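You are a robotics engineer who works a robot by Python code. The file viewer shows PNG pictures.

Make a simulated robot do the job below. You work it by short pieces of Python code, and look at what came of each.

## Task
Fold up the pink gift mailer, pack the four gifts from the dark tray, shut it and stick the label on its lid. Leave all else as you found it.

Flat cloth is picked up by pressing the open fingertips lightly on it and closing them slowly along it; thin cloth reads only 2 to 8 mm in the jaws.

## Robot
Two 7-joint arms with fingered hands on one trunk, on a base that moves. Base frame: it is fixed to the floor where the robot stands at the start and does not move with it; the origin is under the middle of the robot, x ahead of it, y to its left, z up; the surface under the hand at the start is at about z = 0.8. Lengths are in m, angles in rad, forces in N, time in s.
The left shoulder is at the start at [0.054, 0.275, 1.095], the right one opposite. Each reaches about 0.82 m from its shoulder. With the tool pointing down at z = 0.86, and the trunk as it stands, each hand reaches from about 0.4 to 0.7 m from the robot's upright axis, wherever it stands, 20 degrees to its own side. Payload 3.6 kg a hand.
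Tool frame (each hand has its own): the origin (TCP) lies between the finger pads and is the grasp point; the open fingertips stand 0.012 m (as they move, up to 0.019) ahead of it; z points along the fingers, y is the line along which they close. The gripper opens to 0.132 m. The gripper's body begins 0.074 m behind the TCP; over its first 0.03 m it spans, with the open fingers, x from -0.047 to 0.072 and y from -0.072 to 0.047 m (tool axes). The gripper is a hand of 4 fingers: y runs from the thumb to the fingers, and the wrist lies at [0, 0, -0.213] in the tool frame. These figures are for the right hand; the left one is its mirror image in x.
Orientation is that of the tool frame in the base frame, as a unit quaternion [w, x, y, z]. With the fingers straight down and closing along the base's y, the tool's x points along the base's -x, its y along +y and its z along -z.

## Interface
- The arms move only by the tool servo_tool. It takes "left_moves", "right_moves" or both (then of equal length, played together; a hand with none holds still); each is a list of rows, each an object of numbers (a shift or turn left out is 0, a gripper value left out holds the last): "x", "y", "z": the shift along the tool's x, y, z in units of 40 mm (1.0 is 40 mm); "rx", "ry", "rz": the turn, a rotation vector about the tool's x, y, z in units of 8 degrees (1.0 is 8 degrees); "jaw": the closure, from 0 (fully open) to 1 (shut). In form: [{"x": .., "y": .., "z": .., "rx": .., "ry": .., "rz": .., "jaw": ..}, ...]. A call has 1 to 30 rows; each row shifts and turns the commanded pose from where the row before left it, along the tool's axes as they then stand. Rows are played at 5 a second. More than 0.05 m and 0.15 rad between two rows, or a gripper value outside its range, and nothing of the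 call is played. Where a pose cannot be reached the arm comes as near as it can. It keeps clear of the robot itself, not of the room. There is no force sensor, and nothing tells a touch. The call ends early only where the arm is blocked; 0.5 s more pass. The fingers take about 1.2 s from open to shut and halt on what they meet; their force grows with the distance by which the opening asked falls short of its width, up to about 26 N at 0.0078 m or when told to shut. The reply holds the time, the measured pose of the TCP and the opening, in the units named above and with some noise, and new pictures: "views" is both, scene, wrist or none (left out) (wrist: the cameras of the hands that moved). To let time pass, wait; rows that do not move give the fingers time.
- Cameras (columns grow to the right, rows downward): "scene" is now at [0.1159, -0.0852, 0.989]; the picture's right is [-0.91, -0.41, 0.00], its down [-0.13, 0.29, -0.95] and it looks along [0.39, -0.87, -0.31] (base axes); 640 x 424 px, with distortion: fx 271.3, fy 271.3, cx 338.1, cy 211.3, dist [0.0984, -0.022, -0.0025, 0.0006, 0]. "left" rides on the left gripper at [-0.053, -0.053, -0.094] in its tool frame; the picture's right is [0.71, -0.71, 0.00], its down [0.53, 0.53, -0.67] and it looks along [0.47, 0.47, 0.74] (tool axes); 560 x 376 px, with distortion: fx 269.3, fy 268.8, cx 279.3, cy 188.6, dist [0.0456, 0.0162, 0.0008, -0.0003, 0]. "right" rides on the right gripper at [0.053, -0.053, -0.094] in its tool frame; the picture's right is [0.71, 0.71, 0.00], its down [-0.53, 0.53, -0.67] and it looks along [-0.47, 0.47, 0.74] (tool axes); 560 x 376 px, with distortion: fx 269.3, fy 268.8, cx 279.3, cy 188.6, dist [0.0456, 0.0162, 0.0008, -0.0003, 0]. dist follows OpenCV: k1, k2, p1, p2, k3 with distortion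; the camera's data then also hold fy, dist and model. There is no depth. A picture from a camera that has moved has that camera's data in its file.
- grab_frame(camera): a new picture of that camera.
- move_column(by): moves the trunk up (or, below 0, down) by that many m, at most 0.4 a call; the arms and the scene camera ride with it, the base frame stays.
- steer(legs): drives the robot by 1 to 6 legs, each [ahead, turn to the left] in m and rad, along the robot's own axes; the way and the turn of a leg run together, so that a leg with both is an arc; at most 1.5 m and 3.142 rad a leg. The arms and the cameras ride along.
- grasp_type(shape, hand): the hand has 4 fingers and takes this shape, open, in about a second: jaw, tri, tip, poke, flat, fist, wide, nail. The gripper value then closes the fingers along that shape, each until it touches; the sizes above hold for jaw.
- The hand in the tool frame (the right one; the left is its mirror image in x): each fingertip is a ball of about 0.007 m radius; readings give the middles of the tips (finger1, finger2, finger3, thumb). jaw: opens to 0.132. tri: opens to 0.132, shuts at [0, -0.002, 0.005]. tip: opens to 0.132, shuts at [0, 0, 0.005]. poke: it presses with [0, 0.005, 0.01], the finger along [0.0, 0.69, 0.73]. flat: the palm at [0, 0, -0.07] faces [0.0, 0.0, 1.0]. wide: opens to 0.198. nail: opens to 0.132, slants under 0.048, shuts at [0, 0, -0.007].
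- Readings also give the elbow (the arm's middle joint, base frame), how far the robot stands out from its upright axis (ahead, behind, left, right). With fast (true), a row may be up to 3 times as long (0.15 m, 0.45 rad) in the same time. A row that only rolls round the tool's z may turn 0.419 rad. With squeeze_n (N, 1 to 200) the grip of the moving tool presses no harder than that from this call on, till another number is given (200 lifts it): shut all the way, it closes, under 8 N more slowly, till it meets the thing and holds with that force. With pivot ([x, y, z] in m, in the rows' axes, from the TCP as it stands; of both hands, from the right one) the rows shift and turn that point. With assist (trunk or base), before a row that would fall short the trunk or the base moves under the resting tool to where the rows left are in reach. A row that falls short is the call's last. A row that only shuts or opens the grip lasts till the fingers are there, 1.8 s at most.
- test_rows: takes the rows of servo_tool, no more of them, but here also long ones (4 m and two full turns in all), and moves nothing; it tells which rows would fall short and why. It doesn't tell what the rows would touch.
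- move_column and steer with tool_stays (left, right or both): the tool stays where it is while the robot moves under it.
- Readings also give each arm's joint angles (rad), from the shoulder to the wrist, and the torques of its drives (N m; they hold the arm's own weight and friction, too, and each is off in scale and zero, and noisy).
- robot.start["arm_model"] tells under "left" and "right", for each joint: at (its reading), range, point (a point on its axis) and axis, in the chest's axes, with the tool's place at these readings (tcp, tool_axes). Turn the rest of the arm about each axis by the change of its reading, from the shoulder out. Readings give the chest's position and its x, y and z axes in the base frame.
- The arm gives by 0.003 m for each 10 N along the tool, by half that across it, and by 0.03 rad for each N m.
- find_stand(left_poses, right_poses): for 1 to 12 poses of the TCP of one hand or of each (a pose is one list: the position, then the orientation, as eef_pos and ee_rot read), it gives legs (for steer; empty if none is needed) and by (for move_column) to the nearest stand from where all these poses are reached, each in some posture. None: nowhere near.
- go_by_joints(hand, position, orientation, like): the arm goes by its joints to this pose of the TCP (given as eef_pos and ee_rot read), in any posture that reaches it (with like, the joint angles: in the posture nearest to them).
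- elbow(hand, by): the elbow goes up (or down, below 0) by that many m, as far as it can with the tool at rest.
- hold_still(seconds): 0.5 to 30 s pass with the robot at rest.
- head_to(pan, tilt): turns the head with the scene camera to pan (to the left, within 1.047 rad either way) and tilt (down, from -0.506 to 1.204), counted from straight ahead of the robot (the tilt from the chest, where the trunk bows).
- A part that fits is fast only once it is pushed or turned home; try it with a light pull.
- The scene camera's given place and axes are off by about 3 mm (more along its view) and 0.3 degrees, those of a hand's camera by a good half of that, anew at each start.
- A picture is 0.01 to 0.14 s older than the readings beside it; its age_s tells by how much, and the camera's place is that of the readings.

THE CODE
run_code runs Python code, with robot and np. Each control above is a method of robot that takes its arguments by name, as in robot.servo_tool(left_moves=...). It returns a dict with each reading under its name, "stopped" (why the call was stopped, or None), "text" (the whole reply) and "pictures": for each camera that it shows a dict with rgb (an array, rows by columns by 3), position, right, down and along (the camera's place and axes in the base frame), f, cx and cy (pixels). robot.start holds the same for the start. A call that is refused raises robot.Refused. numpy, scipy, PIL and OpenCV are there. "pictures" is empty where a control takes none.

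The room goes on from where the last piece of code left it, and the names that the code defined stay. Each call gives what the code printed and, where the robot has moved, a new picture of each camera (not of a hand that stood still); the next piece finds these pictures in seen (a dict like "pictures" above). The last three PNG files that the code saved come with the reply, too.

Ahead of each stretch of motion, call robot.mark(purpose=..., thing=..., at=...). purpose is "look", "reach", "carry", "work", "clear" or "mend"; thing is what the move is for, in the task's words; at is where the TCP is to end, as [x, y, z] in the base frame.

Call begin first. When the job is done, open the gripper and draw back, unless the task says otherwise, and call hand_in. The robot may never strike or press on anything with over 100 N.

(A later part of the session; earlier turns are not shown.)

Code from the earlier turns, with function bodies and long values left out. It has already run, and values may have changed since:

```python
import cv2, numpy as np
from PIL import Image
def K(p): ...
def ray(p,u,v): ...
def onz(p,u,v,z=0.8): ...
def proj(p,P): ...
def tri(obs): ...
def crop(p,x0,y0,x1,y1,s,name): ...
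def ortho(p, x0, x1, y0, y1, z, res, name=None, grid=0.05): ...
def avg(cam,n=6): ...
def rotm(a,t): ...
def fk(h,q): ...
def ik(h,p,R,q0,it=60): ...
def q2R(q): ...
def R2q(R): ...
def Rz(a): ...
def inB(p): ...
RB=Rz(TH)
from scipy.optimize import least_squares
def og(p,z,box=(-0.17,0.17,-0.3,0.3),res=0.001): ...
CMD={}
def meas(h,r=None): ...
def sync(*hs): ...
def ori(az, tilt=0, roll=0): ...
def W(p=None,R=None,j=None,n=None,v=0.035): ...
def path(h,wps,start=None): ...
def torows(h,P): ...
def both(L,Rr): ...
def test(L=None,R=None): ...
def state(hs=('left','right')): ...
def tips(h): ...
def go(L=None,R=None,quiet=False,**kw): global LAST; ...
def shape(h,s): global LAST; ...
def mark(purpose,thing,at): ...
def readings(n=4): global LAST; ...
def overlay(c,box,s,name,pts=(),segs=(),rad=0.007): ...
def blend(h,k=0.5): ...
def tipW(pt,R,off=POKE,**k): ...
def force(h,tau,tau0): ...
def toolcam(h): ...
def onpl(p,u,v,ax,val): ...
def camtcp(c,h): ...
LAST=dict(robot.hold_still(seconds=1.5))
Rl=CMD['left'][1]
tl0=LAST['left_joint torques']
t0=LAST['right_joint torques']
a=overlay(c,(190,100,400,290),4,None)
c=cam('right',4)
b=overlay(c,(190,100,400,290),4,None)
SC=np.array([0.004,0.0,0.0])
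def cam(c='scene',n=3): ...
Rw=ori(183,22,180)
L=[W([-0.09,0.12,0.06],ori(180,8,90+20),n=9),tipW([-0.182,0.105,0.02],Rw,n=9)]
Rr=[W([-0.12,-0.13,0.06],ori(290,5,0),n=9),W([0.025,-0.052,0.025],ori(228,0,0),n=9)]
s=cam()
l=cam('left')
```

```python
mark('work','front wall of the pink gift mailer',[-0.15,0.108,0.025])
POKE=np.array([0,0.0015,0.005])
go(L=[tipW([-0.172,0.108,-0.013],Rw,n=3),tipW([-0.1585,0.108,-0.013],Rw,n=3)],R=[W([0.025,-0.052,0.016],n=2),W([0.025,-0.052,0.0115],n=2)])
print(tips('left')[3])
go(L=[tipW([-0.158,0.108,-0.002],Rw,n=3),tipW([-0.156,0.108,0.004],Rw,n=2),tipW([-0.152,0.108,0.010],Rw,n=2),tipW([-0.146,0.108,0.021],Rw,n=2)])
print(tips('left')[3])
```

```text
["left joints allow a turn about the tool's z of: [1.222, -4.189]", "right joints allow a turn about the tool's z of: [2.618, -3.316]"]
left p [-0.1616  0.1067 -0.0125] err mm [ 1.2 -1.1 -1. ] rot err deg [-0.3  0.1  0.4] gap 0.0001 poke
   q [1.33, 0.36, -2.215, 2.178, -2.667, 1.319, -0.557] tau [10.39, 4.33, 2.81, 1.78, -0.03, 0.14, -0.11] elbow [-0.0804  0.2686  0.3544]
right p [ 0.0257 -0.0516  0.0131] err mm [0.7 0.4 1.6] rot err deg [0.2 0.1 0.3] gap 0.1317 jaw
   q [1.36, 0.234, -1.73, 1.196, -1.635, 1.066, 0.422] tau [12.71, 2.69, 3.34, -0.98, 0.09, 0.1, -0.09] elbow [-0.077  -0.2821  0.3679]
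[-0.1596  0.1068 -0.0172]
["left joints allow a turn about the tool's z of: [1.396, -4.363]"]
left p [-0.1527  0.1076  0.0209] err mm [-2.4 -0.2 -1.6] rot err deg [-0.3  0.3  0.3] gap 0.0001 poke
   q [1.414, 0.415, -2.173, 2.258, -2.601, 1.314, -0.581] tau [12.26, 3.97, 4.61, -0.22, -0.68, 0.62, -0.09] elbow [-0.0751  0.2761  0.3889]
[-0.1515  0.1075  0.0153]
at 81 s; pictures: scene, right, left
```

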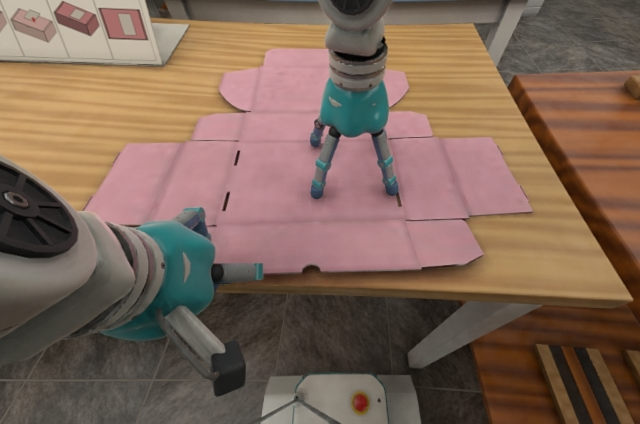

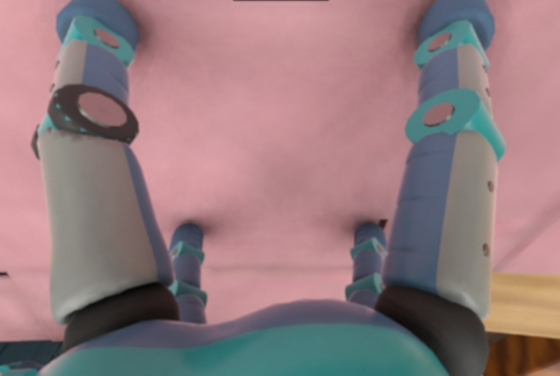

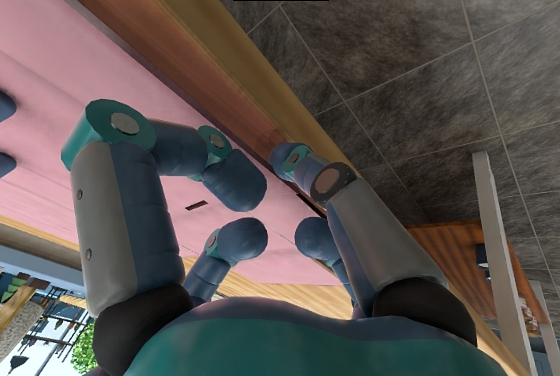

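```python
HW,HL,H=0.079,0.123,0.078
def Tm(R=np.eye(3),t=(0,0,0)):
    T=np.eye(4);T[:3,:3]=R;T[:3,3]=t;return T
def hinge(pt,ax,deg):
    R=rotm(ax,np.radians(deg));pt=np.array(pt,float);return Tm(R,pt-R@pt)
BX=dict(x=0.008,y=0.0,th=0.7,z=0.002,pitch=0,roll=0,F=0,B=0,L=0,T=0,eFL=0,eFR=0,eBL=0,eBR=0,oL=0,oR=0,sL=0,sR=0,iL=0,iR=0,dL=0,dR=0)
def frames(b):
    T={};T['base']=Tm(Rz(np.radians(b['th']))@rotm([0,1,0],np.radians(b['pitch']))@rotm([1,0,0],np.radians(b['roll'])),(b['x'],b['y'],b['z']))
    T['F']=T['base']@hinge([-HW,0,0],[0,1,0],b['F']);T['B']=T['base']@hinge([HW,0,0],[0,-1,0],b['B'])
    T['L']=T['B']@hinge([HW+H,0,0],[0,-1,0],b['L']);T['T']=T['L']@hinge([0.310,0,0],[0,-1,0],b['T'])
    for s,n in [(1,'L'),(-1,'R')]:
        T['eF'+n]=T['F']@hinge([0,s*0.121,0],[s,0,0],b['eF'+n]);T['eB'+n]=T['B']@hinge([0,s*0.121,0],[s,0,0],b['eB'+n])
        T['o'+n]=T['base']@hinge([0,s*HL,0],[s,0,0],b['o'+n]);T['s'+n]=T['o'+n]@hinge([0,s*0.201,0],[s,0,0],b['s'+n]);T['i'+n]=T['s'+n]@hinge([0,s*0.208,0],[s,0,0],b['i'+n])
        T['d'+n]=T['L']@hinge([0,s*0.113,0],[s,0,0],b['d'+n])
    return T
POLY={'base':[(-HW,-HL),(-HW,HL),(HW,HL),(HW,-HL)],'F':[(-HW,-.121),(-.157,-.121),(-.157,.121),(-HW,.121)],'B':[(HW,-.121),(.157,-.121),(.157,.121),(HW,.121)],
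 'L':[(.157,-.113),(.310,-.113),(.310,.113),(.157,.113)],'T':[(.310,-.108),(.368,-.108),(.385,-.092),(.385,.092),(.368,.108),(.310,.108)]}
for s_,n in [(1,'L'),(-1,'R')]:
    for f,k in [(-1,'eF'),(1,'eB')]: POLY[k+n]=[(f*x,s_*y) for x,y in [(.083,.121),(.083,.196),(.140,.196),(.153,.173),(.156,.121)]]
    POLY['o'+n]=[(x,s_*y) for x,y in [(-.081,HL),(-.081,.201),(.081,.201),(.081,HL)]]
    POLY['s'+n]=[(x,s_*y) for x,y in [(-.078,.201),(-.078,.208),(.078,.208),(.078,.201)]]
    POLY['i'+n]=[(x,s_*y) for x,y in [(-.077,.208),(-.074,.285),(.074,.285),(.077,.208)]]
    POLY['d'+n]=[(x,s_*y) for x,y in [(.160,.113),(.166,.135),(.190,.162),(.228,.182),(.281,.182),(.304,.113)]]
def bp(panel,x,y,z=0,b=None): return (frames(b or BX)[panel]@np.array([x,y,z,1.]))[:3]
def wire(b=None,only=None):
    T=frames(b or BX);S=[]
    for k,pl in POLY.items():
        if only and k not in only: continue
        P=[(T[k]@np.array([x,y,0,1]))[:3] for x,y in pl];S+=[(P[i],P[(i+1)%len(P)]) for i in range(len(P))]
    for sx in (1,-1):
        for sy in (1,-1): S.append(((T['base']@[sx*.026,sy*.118,0,1])[:3],(T['base']@[sx*.058,sy*.118,0,1])[:3]))
    return S
def fit(obs,keys,b=None,upd=True):
    # obs: (cam,u,v,panel,x,y)
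    b0=dict(b or BX);sc=np.array([0.001 if k in 'xyz' else 1. for k in keys])
    def res(v):
        b1=dict(b0);b1.update({k:b0[k]+x for k,x in zip(keys,v*sc)});T=frames(b1)
        return np.r_[np.concatenate([proj(c,(T[p]@[x,y,0,1])[:3])[0]-[u,w] for c,u,w,p,x,y in obs]),0.003*v]
    o=least_squares(res,np.zeros(len(keys)),loss='soft_l1');b0.update({k:float(b0[k]+x) for k,x in zip(keys,o.x*sc)})
    print({k:round(b0[k],4 if k in 'xyz' else 1) for k in keys},'res',np.round(o.fun[:2*len(obs)],1))
    if upd: BX.update(b0)
    return b0
s=cam('scene',4)
fit([(s,237,157.5,'base',.042,.118),(s,227,201,'base',-.042,.118),(s,531,211,'iR',-.074,-.285),(s,491,137,'iR',.074,-.285),(s,127,143,'iL',.074,.285),(s,421,269,'F',-.157,-.121),(s,483,252,'eFR',-.14,-.196)],['x','y','th','F'])
overlay(s,(70,40,550,300),2.5,'a.png',tips('left')[3:],wire())
l=cam('left',4);overlay(l,(200,100,380,260),6,'b.png',tips('left')[3:],wire(only=['F','eFL']));print(bp('F',-.157,.108),tips('left')[3])
```

```text
{'x': 0.009, 'y': 0.0036, 'th': 2.0, 'F': 11.8} res [ 0.4  0.7 -0.1  0.2  0.5 -0.1 -0.8 -0.3  2.   1.5 -0.9 -2.  -0.2  1.1]
[-0.15    0.1061  0.018 ] [-0.1515  0.1075  0.0153]
at 81 s; pictures: a.png, b.png
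```

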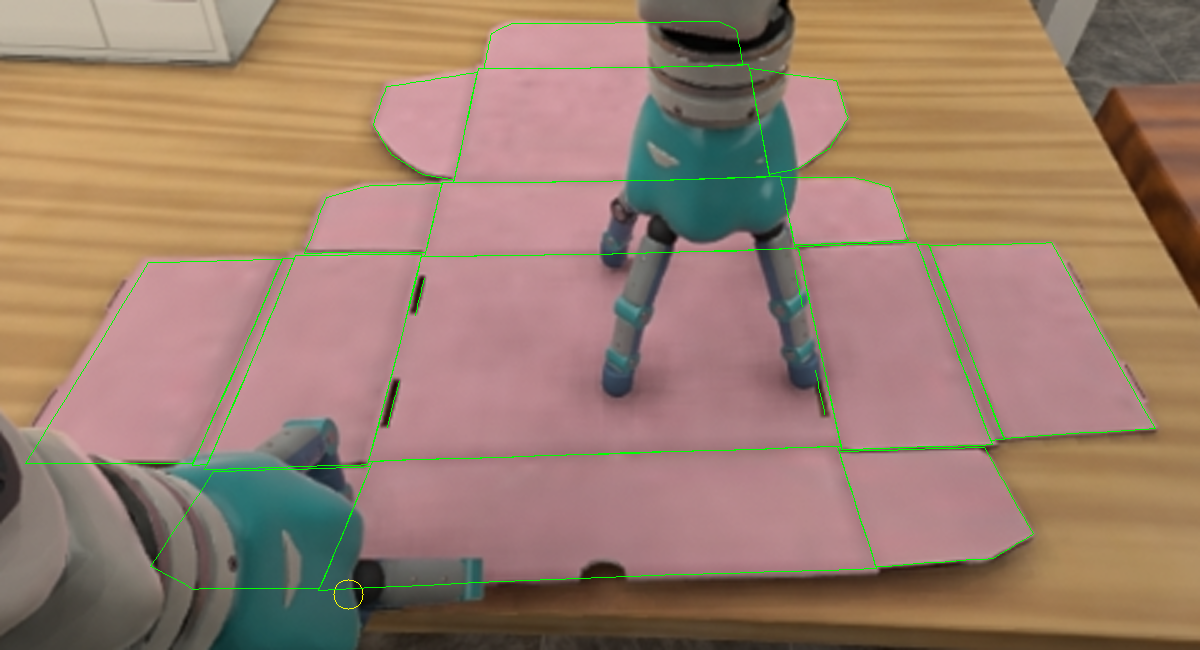

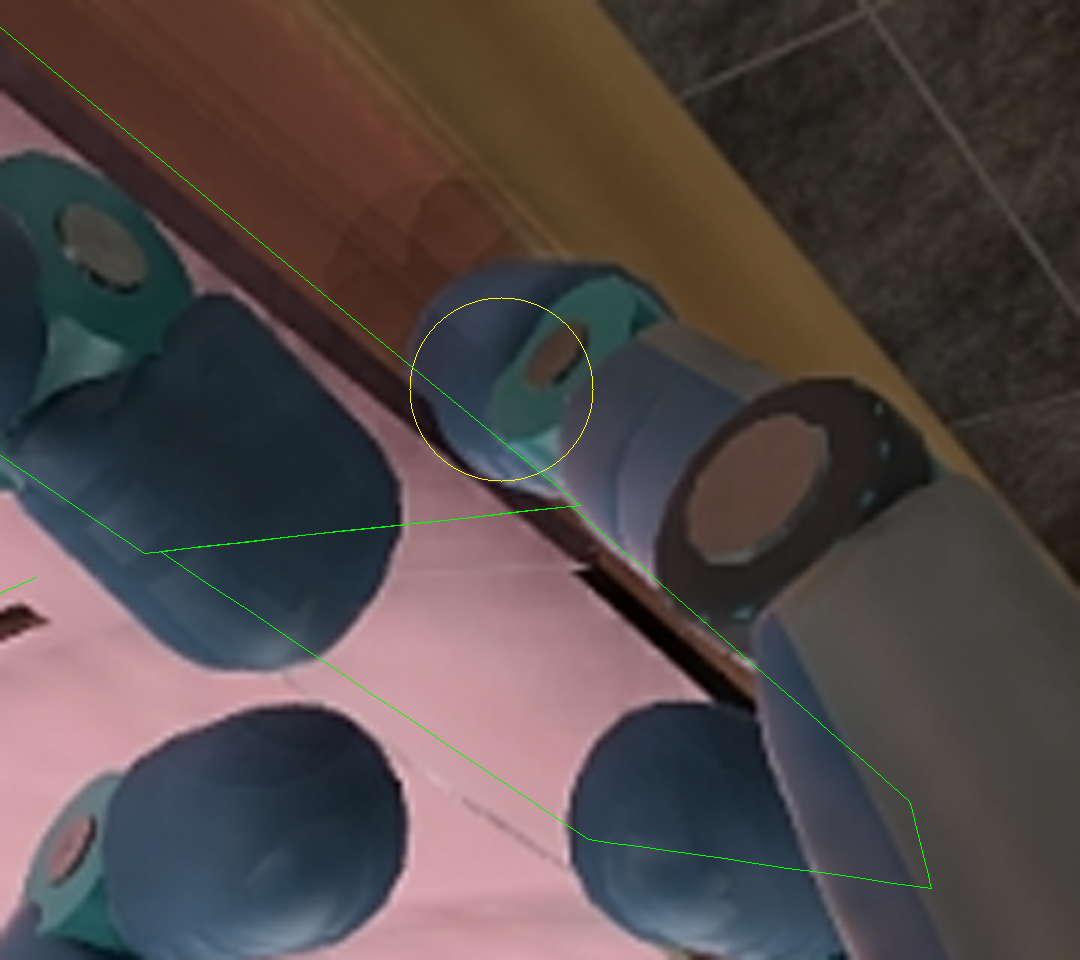

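```python
def arcpt(panel,x,y,ang,off=-0.009,key=None):
    b=dict(BX);b[key or panel]=ang;return bp(panel,x,y,off,b)
BX.update(x=0.009,y=0.003,th=2.0)
L=[W(n=2)]+[tipW(arcpt('F',-HW-rho,0.104,a),Rw,n=2) for a,rho in [(25,.072),(35,.068),(48,.066),(60,.066)]]
go(L=L,R=[W([0.025,-0.052,0.007],n=2)])
print(tips('left')[3],arcpt('F',-HW-.066,0.104,60))
s=cam('scene',4);BX['F']=60
overlay(s,(70,40,550,300),2.5,'a.png',tips('left')[3:],wire());
```

```text
["left joints allow a turn about the tool's z of: [1.571, -4.712]", "right joints allow a turn about the tool's z of: [2.618, -3.316]"]
left p [-0.1195  0.1009  0.0551] err mm [-0.8 -1.7 -1.1] rot err deg [-0.3  0.3  0.3] gap 0.0001 poke
   q [1.524, 0.48, -2.108, 2.271, -2.482, 1.244, -0.663] tau [13.7, 5.09, 4.61, -0.32, -0.88, 0.61, -0.07] elbow [-0.0684  0.2816  0.4327]
right p [ 0.0272 -0.0513  0.0129] err mm [2.2 0.7 5.9] rot err deg [ 0.1 -0.2 -0.3] gap 0.1318 jaw
   q [1.358, 0.227, -1.728, 1.18, -1.634, 1.07, 0.422] tau [9.21, 1.72, 1.45, 0.59, 0.3, -0.13, -0.22] elbow [-0.0811 -0.283   0.3666]
[-0.1175  0.1007  0.0499] [-0.1144  0.1028  0.0547]
at 84 s; pictures: scene, left, a.png
```

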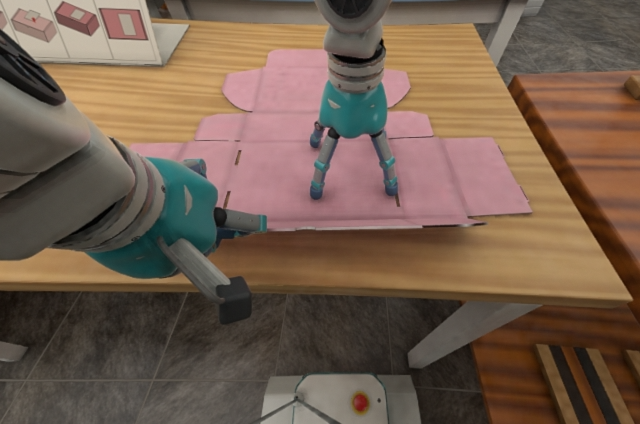

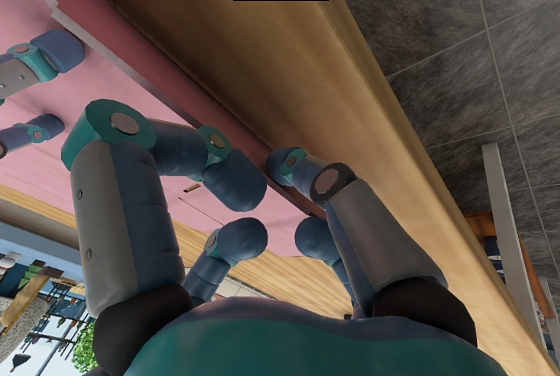

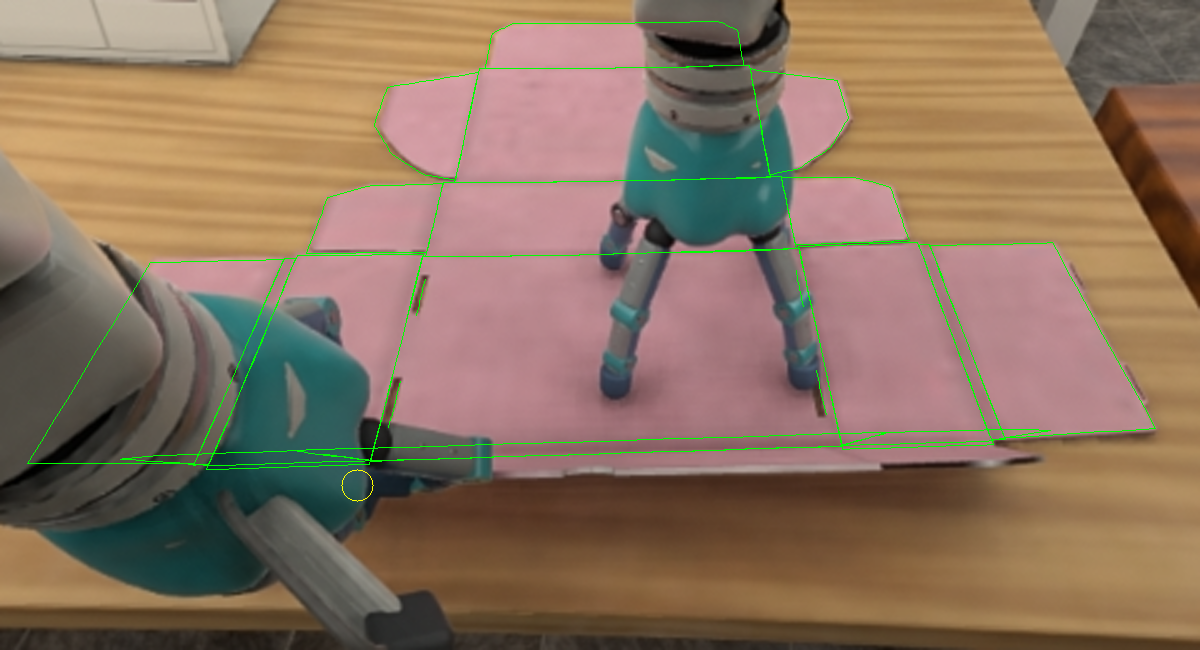

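```python
def wforce(h,t0=(0,0.05)):
    p,R,P,A=fk(h,LAST[h+'_joint angles']);J=np.cross(A,p-P)[4:6];C=RB.T@np.array(LAST['chest axes']).T
    return -C@np.linalg.lstsq(J,np.array(LAST[h+'_joint torques'][4:6])-t0,rcond=None)[0]
print(wforce('left'))
L=[tipW(arcpt('F',-HW-rho,0.104,a),ori(183,t,180),n=2) for a,rho,t in [(75,.067,20),(90,.067,18),(105,.067,16),(120,.067,14)]]
go(L=L);print(wforce('left'),tips('left')[3])
s=cam('scene',3);s_a=s;BX['F']=113
overlay(s,(70,40,550,300),2.5,'a.png',tips('left')[3:],wire());
```

```text
[-4.5168  1.5564 -1.7755]
["left joints allow a turn about the tool's z of: [2.618, -5.061]"]
left p [-0.0541  0.103   0.0661] err mm [-2.2 -1.9 -0.5] rot err deg [-0.1  0.1  0. ] gap 0.0001 poke
   q [1.644, 0.579, -2.101, 2.058, -2.155, 0.908, -1.025] tau [12.9, 5.98, 3.76, -2.03, -0.42, 0.33, -0.07] elbow [-0.0711  0.301   0.4833]
[-2.7447  0.0316 -0.6792] [-0.0522  0.103   0.0629]
at 86 s; pictures: scene, left, a.png
```

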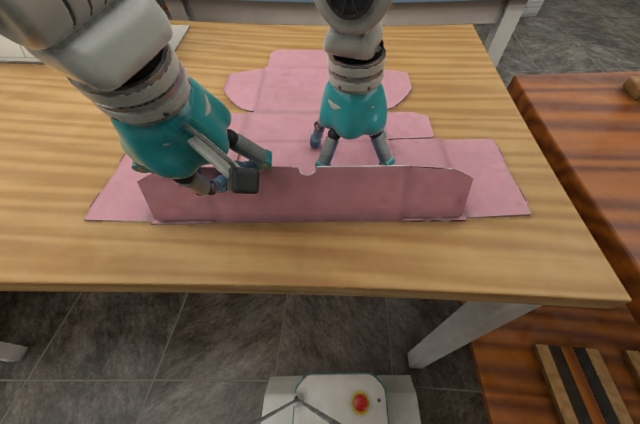

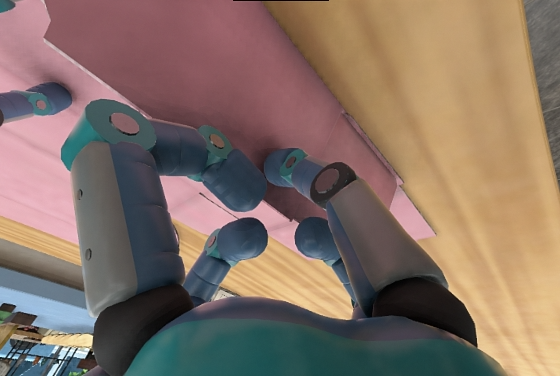

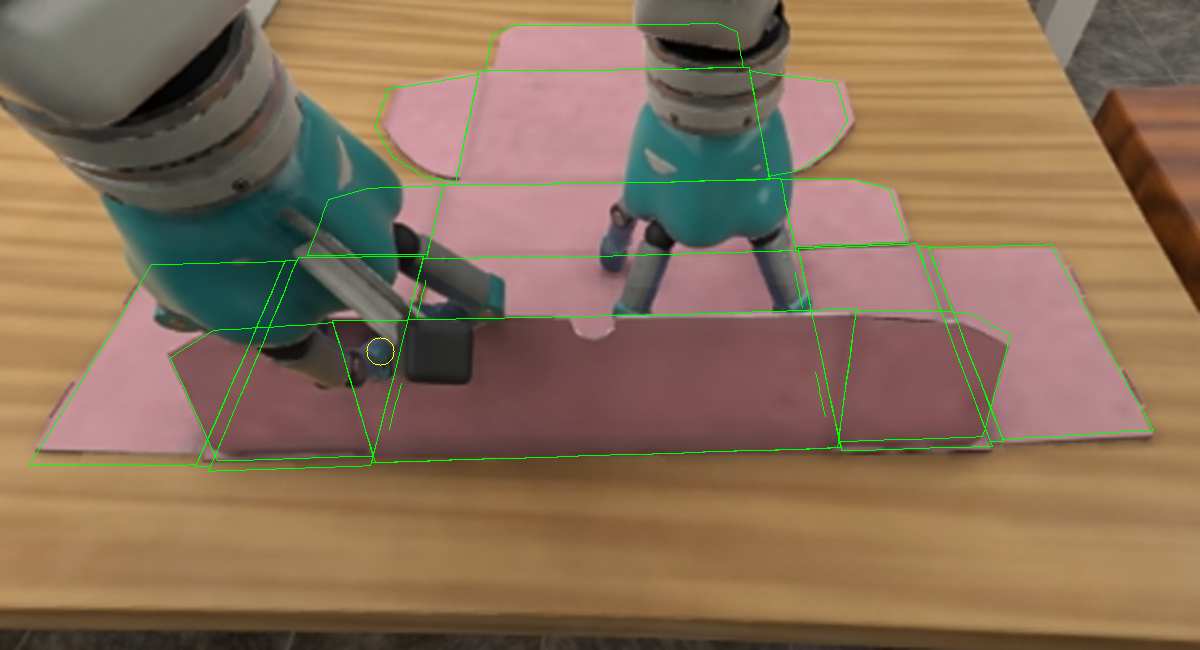

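```python
fit([(s_a,86,219.5,'iL',-.074,.285),(s_a,530,214,'iR',-.074,-.285),(s_a,490,139,'iR',.074,-.285),(s_a,410,167,'F',-.157,-.121),(s_a,472,178,'eFR',-.14,-.196),(s_a,138,180,'eFL',-.14,.196)],['x','y','th','F'])
go(L=[tipW([-0.09,0.108,0.068],ori(183,14,180),n=3),tipW([-0.125,0.112,0.062],ori(183,14,180),n=2)])
LAST=dict(robot.hold_still(seconds=1.0))
s=cam('scene',3)
overlay(s,(70,40,550,300),2.5,'a.png',tips('left')[3:]);
```

```text
{'x': 0.0114, 'y': 0.0045, 'th': 0.6, 'F': 109.4} res [-3.5 -0.2 -0.1  0.4  1.1  0.3  1.  -2.1  1.3 -1.3 -2.6 -0.6]
["left joints allow a turn about the tool's z of: [1.92, -4.887]"]
left p [-0.1263  0.112   0.0643] err mm [2.7 0.2 0.2] rot err deg [ 0.1 -0.  -0. ] gap 0.0001 poke
   q [1.581, 0.555, -2.112, 2.285, -2.346, 1.086, -0.766] tau [11.06, 3.83, 3.44, 0.73, -0.04, 0.18, -0.01] elbow [-0.0696  0.3008  0.4626]
at 88 s; pictures: scene, left, a.png
```

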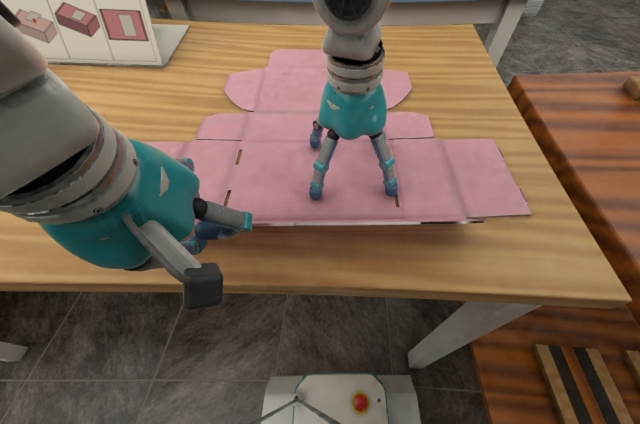

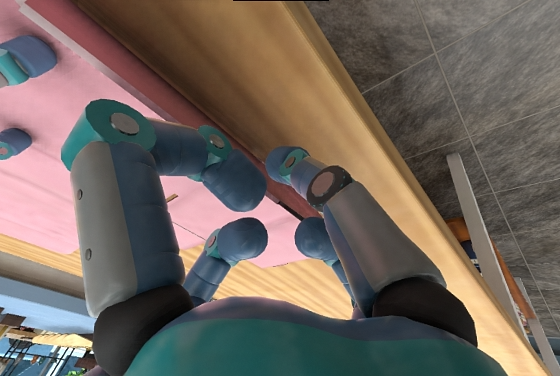

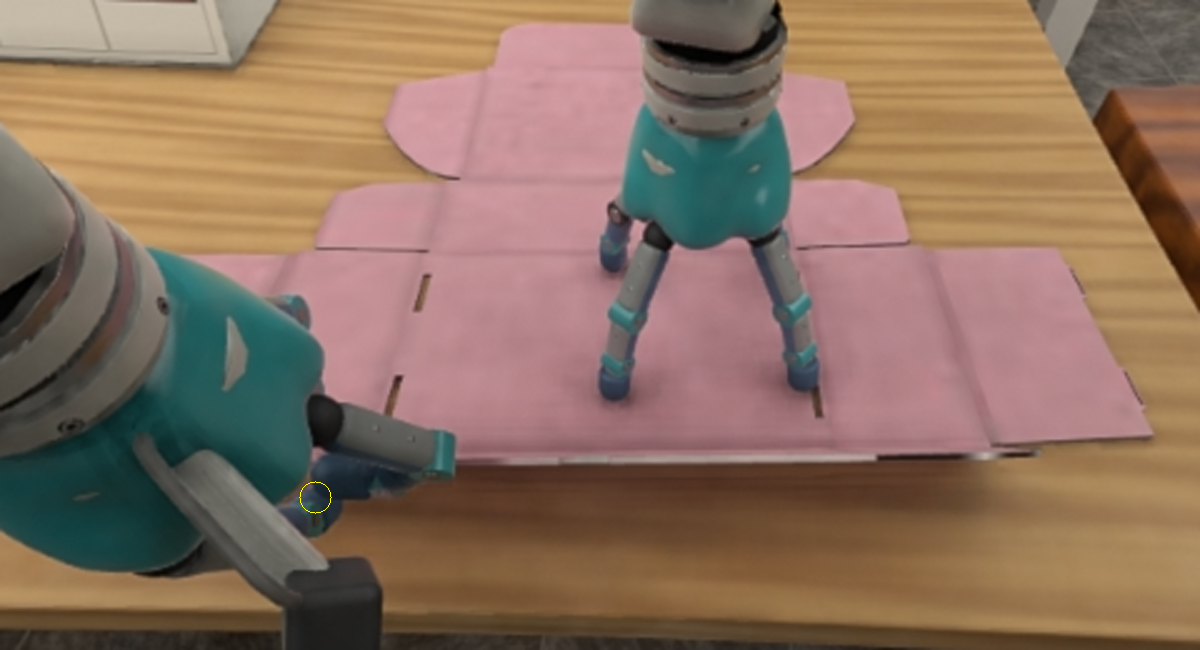

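```python
BX['F']=55
fit([(s,239,156.5,'base',.042,.118),(s,228,198,'base',-.042,.118),(s,530,215,'iR',-.074,-.285),(s,493,139.5,'iR',.074,-.285),(s,420,223,'F',-.157,-.121),(s,485,221,'eFR',-.14,-.196),(s,302,224,'F',-.157,0)],['x','y','th','F'])
l=cam('left',4);overlay(l,(200,100,380,260),6,'b.png',tips('left')[3:],wire(only=['F','eFL']));print(bp('F',-.157,.112),tips('left')[3],wforce('left'))
rr=cam('right',4);overlay(rr,(0,200,560,376),2.5,'a.png',[],wire(only=['F','eFL','eFR']));
```

```text
{'x': 0.0124, 'y': 0.0045, 'th': 0.2, 'F': 52.9} res [-0.1 -0.8 -1.3 -0.2  0.1  0.1 -1.1  0.2 -0.3 -0.   0.7  0.6  1.4 -0.4]
[-0.114   0.1161  0.0642] [-0.1276  0.1115  0.0586] [-0.3502  0.0813 -0.0864]
at 88 s; pictures: b.png, a.png
```

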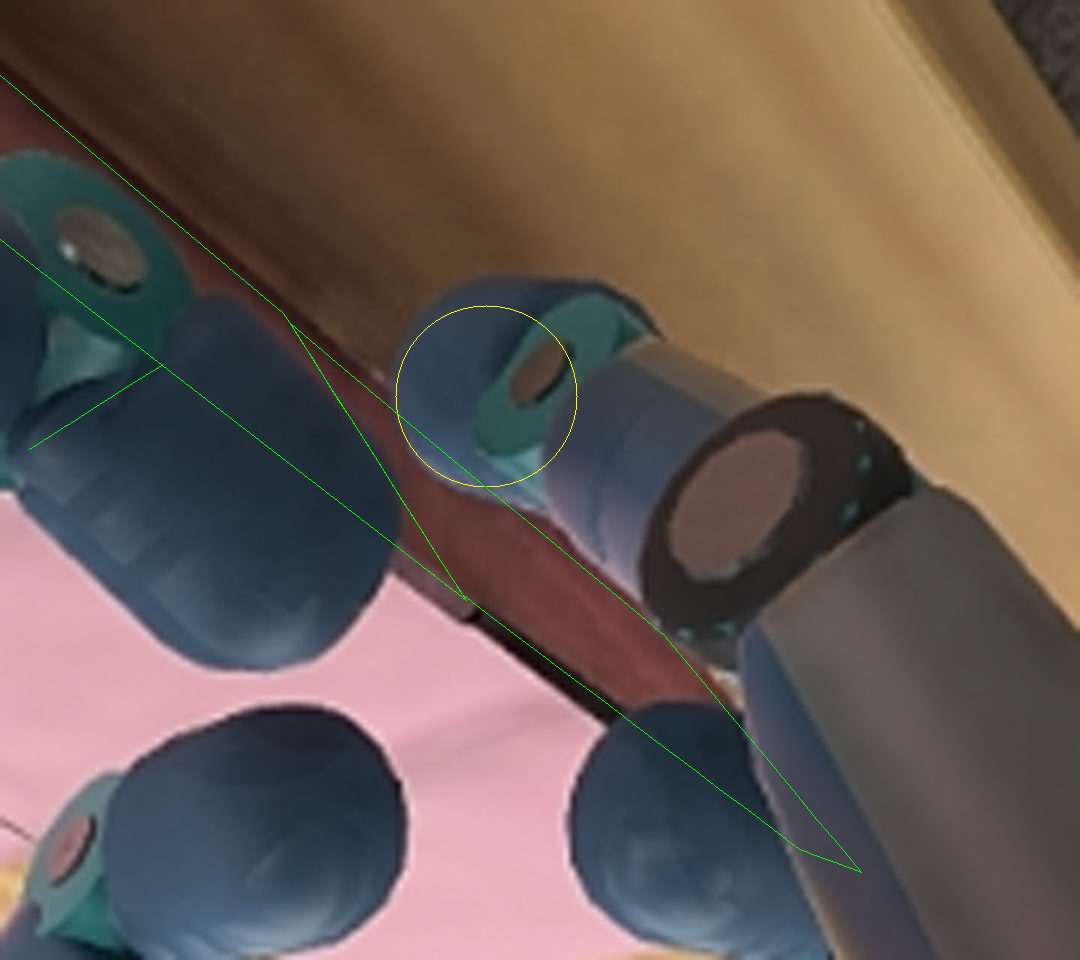

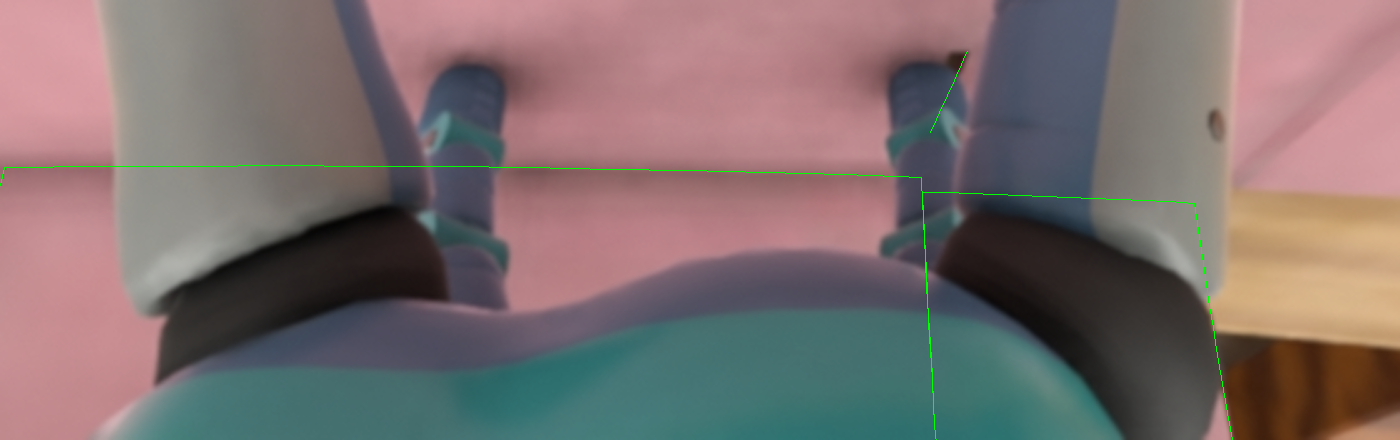

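```python
mark('work','front wall of the pink gift mailer',[-0.01,0.1,0.04])
go(R=[W([0.03,-0.052,0.022],n=2),W([0.088,-0.045,0.022],ori(225),n=3),W([0.088,-0.045,0.007],n=3)],quiet=True)
L=[tipW(arcpt('F',-HW-rho,0.1,a),ori(180,t,180),n=2) for a,rho,t in [(65,.069,14),(85,.068,14),(105,.068,12),(125,.068,10),(142,.068,8),(155,.068,6)]]
go(L=L);print(wforce('left'),tips('left')[3])
s=cam('scene',3);s_a=s;BX['F']=150
overlay(s,(70,40,550,300),2.5,'a.png',tips('left')[3:],wire(only=['F','eFL','eFR','iL','iR']));
```

```text
["right joints allow a turn about the tool's z of: [2.793, -3.142]"]
["left joints allow a turn about the tool's z of: [1.571, -5.411]"]
left p [-0.0147  0.1027  0.0462] err mm [-1.8 -1.7  4.7] rot err deg [-0.2 -0.   0.1] gap 0.0001 poke
   q [1.653, 0.552, -2.133, 1.805, -1.777, 0.726, -1.475] tau [11.78, 6.22, 2.38, -5.37, -0.9, -0.29, -0.12] elbow [-0.07    0.2926  0.4771]
[-6.1513  2.1914 -0.6604] [-0.012   0.1032  0.0431]
at 93 s; pictures: scene, right, left, a.png
```

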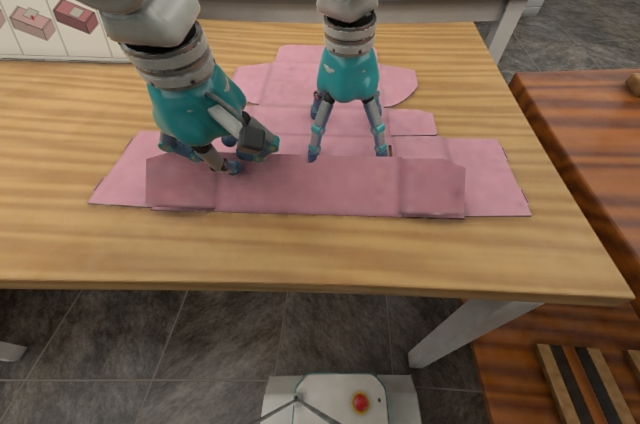

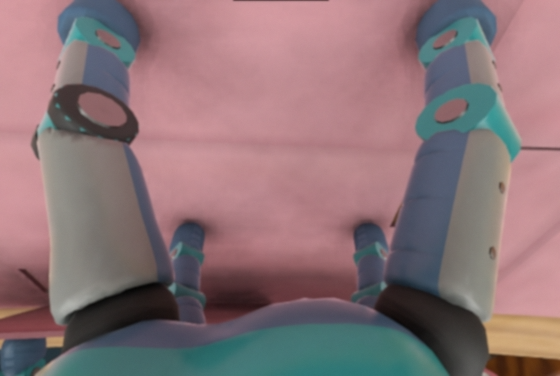

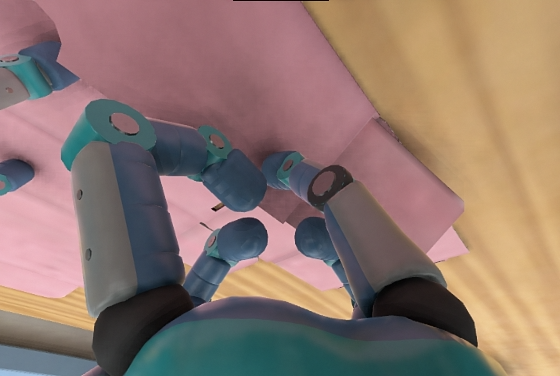

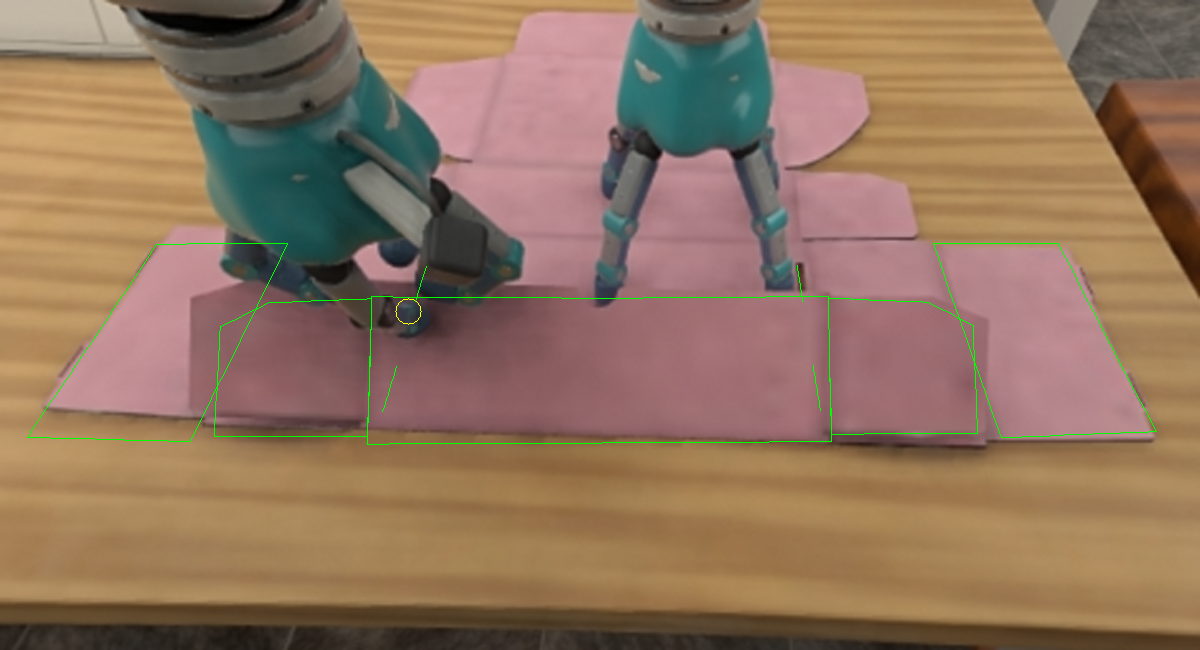

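```python
fit([(s_a,89,203.5,'iL',-.074,.285),(s_a,531,215,'iR',-.074,-.285),(s_a,499,139.5,'iR',.074,-.285),(s_a,139,131,'iL',.074,.285),(s_a,402,157,'F',-.157,-.121),(s_a,465,168,'eFR',-.14,-.196),(s_a,146,159,'eFL',-.14,.196),(s_a,464,217,'eFR',-.083,-.196),(s_a,148,205,'eFL',-.083,.196)],['x','y','th','F','eFL','eFR'])
overlay(s_a,(70,40,550,300),2.5,'a.png',tips('left')[3:],wire(only=['F','eFL','eFR','iL','iR']));
mark('clear','front wall of the pink gift mailer',[-0.11,0.11,0.07])
L=[tipW(arcpt('F',-HW-rho,0.1,a),ori(180,t,180),n=2) for a,rho,t in [(125,.068,8),(100,.069,10),(65,.072,12)]]
go(L=L);print(wforce('left'),tips('left')[3])
s=cam('scene',3)
overlay(s,(70,40,550,300),2.5,'b.png',tips('left')[3:]);
```

```text
{'x': 0.0178, 'y': 0.0039, 'th': -2.2, 'F': 142.6, 'eFL': -16.7, 'eFR': -13.4} res [-3.  -0.2  0.9  1.3 -2.3 -0.1  0.3 -0.9  0.4 -1.   1.   0.3  1.  -0.3 -0.4 -2.  -0.7  0.9]
["left joints allow a turn about the tool's z of: [1.92, -5.236]"]
left p [-0.1001  0.1084  0.0643] err mm [-0.3 -0.  -1.4] rot err deg [0. 0. 0.] gap 0.0001 poke
   q [1.644, 0.583, -2.119, 2.196, -2.227, 0.948, -0.944] tau [11.42, 5.57, 3.4, -0.28, -0.08, 0.06, -0.06] elbow [-0.0693  0.3002  0.4763]
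[-0.3939  0.2328 -0.083 ] [-0.0992  0.1086  0.059 ]
at 96 s; pictures: scene, left, a.png, b.png
```

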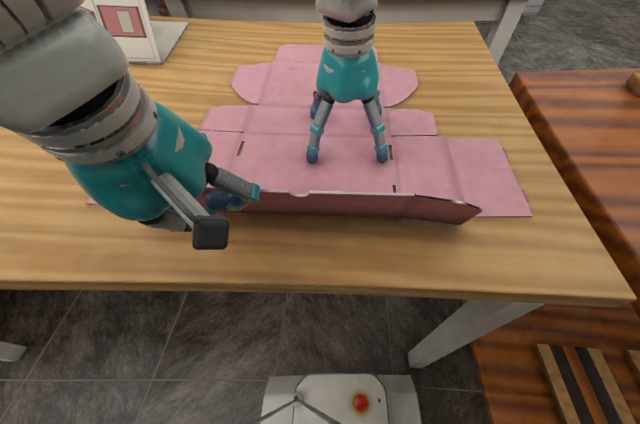

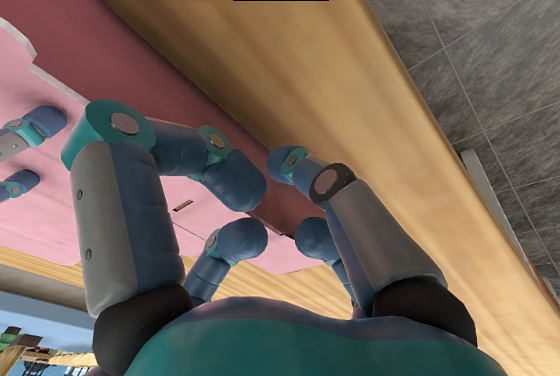

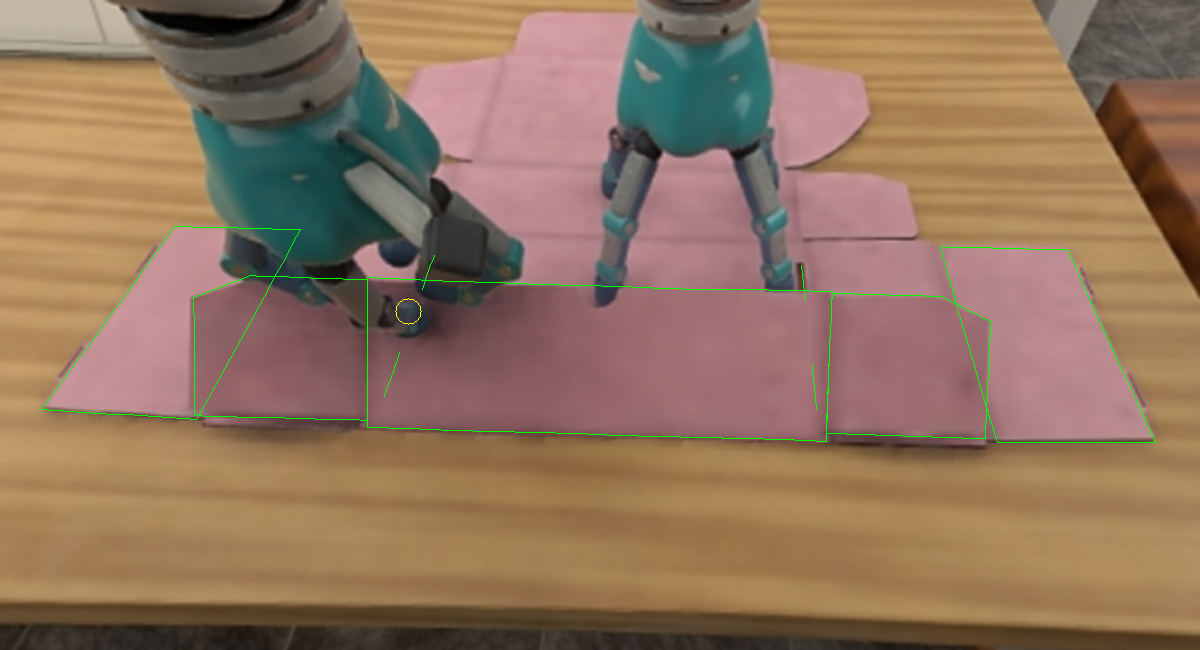

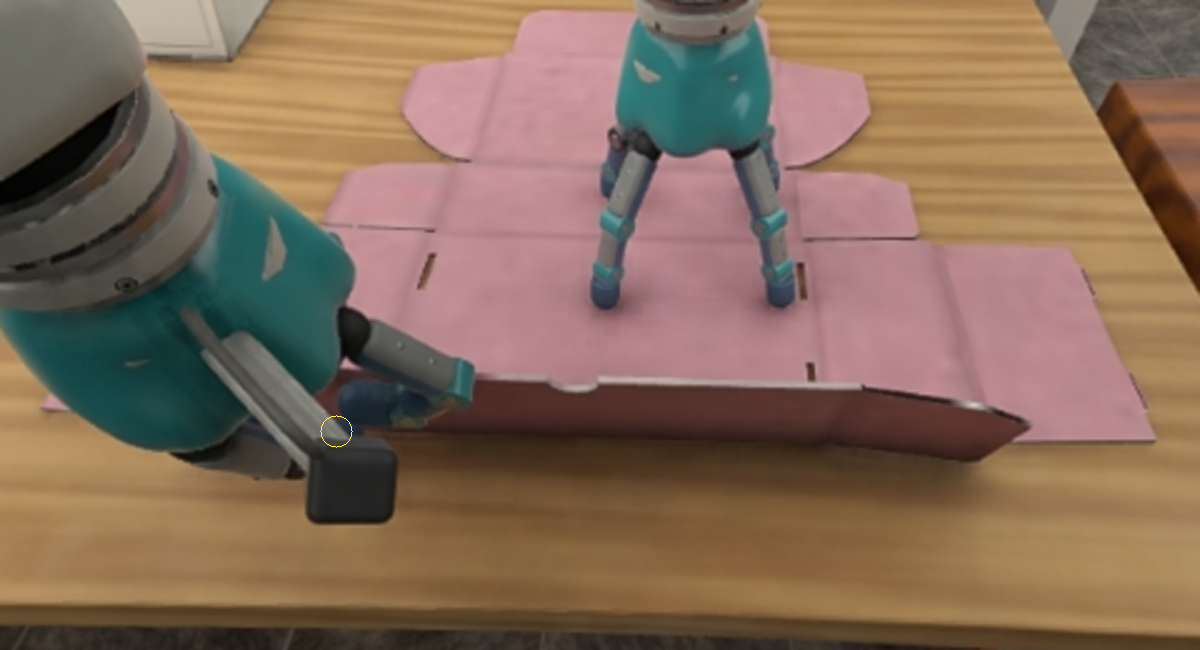

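```python
def px(x,y,box=(70,40),s=2.5): return box[0]+x/s-0.5,box[1]+y/s-0.5
BX['F']=78
fit([(s,*px(427,271),'base',.042,.118),(s,*px(802,281),'base',.042,-.118),(s,*px(1155,440),'iR',-.074,-.285),(s,*px(1071,248),'iR',.074,-.285),(s,*px(862,386),'F',-.157,-.121),(s,*px(573,379),'F',-.157,0),(s,*px(1030,425),'eFR',-.14,-.196),(s,*px(977,461),'eFR',-.083,-.196)],['x','y','th','F','eFR'])
overlay(s,(70,40,550,300),2.5,'a.png',tips('left')[3:],wire());
l=cam('left',4);overlay(l,(0,0,560,376),2,'b.png',tips('left')[3:],wire(only=['F','eFL']));print(bp('F',-.157,.108),tips('left')[3])
```

```text
{'x': 0.0196, 'y': 0.0049, 'th': -2.3, 'F': 71.7, 'eFR': -7.4} res [-0.  -0.4  0.1  0.  -0.3  0.5 -1.5  0.3  0.3  0.1  0.1 -0.4  1.1  0.3 -0.4 -0.4]
[-0.0793  0.117   0.0761] [-0.0992  0.1086  0.059 ]
at 96 s; pictures: a.png, b.png
```

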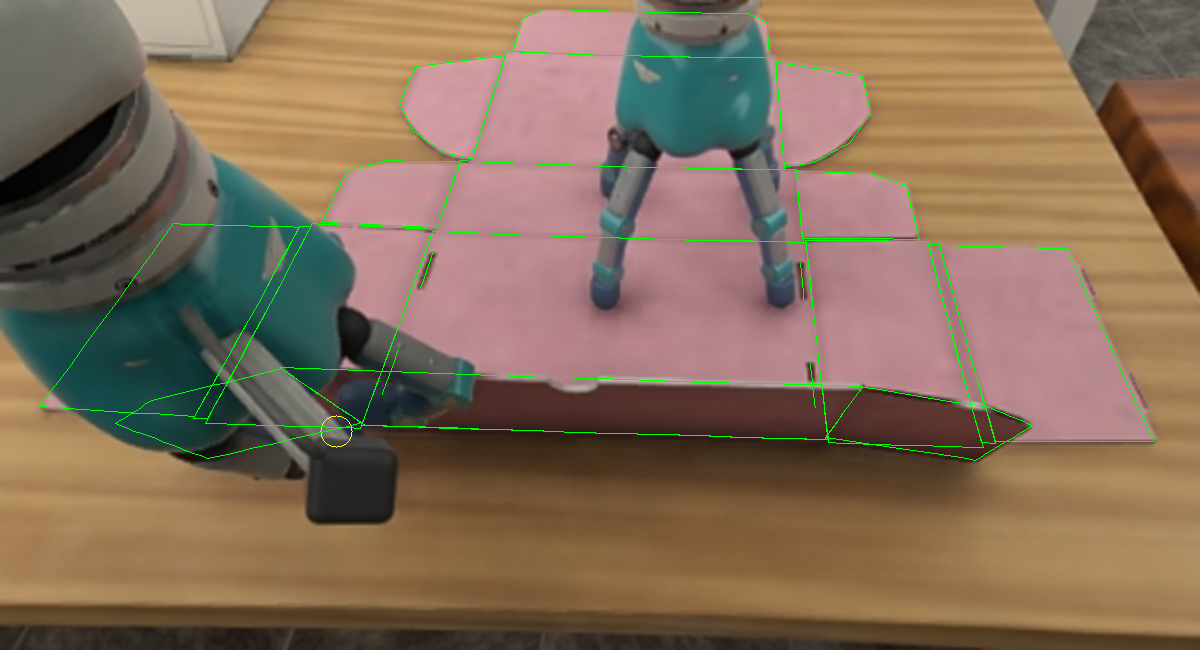

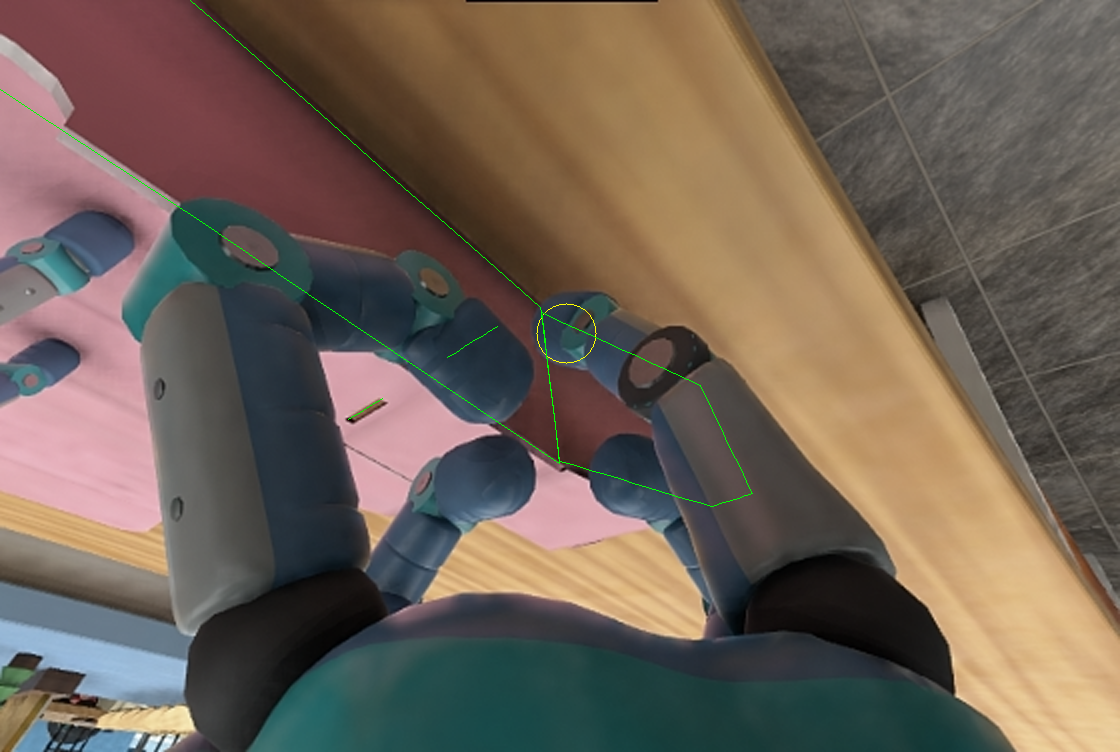

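```python
LAST=dict(robot.hold_still(seconds=6.0))
s2=cam('scene',3)
a=overlay(s,(250,170,500,240),5,None);b=overlay(s2,(250,170,500,240),5,None);Image.fromarray(np.vstack([a,b])).save('a.png')
print(np.argmax(s['rgb'][180:210,350:380].astype(float).sum((1,2))),np.argmax(s2['rgb'][180:210,350:380].astype(float).sum((1,2))))
```

```text
12 12
at 102 s; pictures: scene, a.png
```

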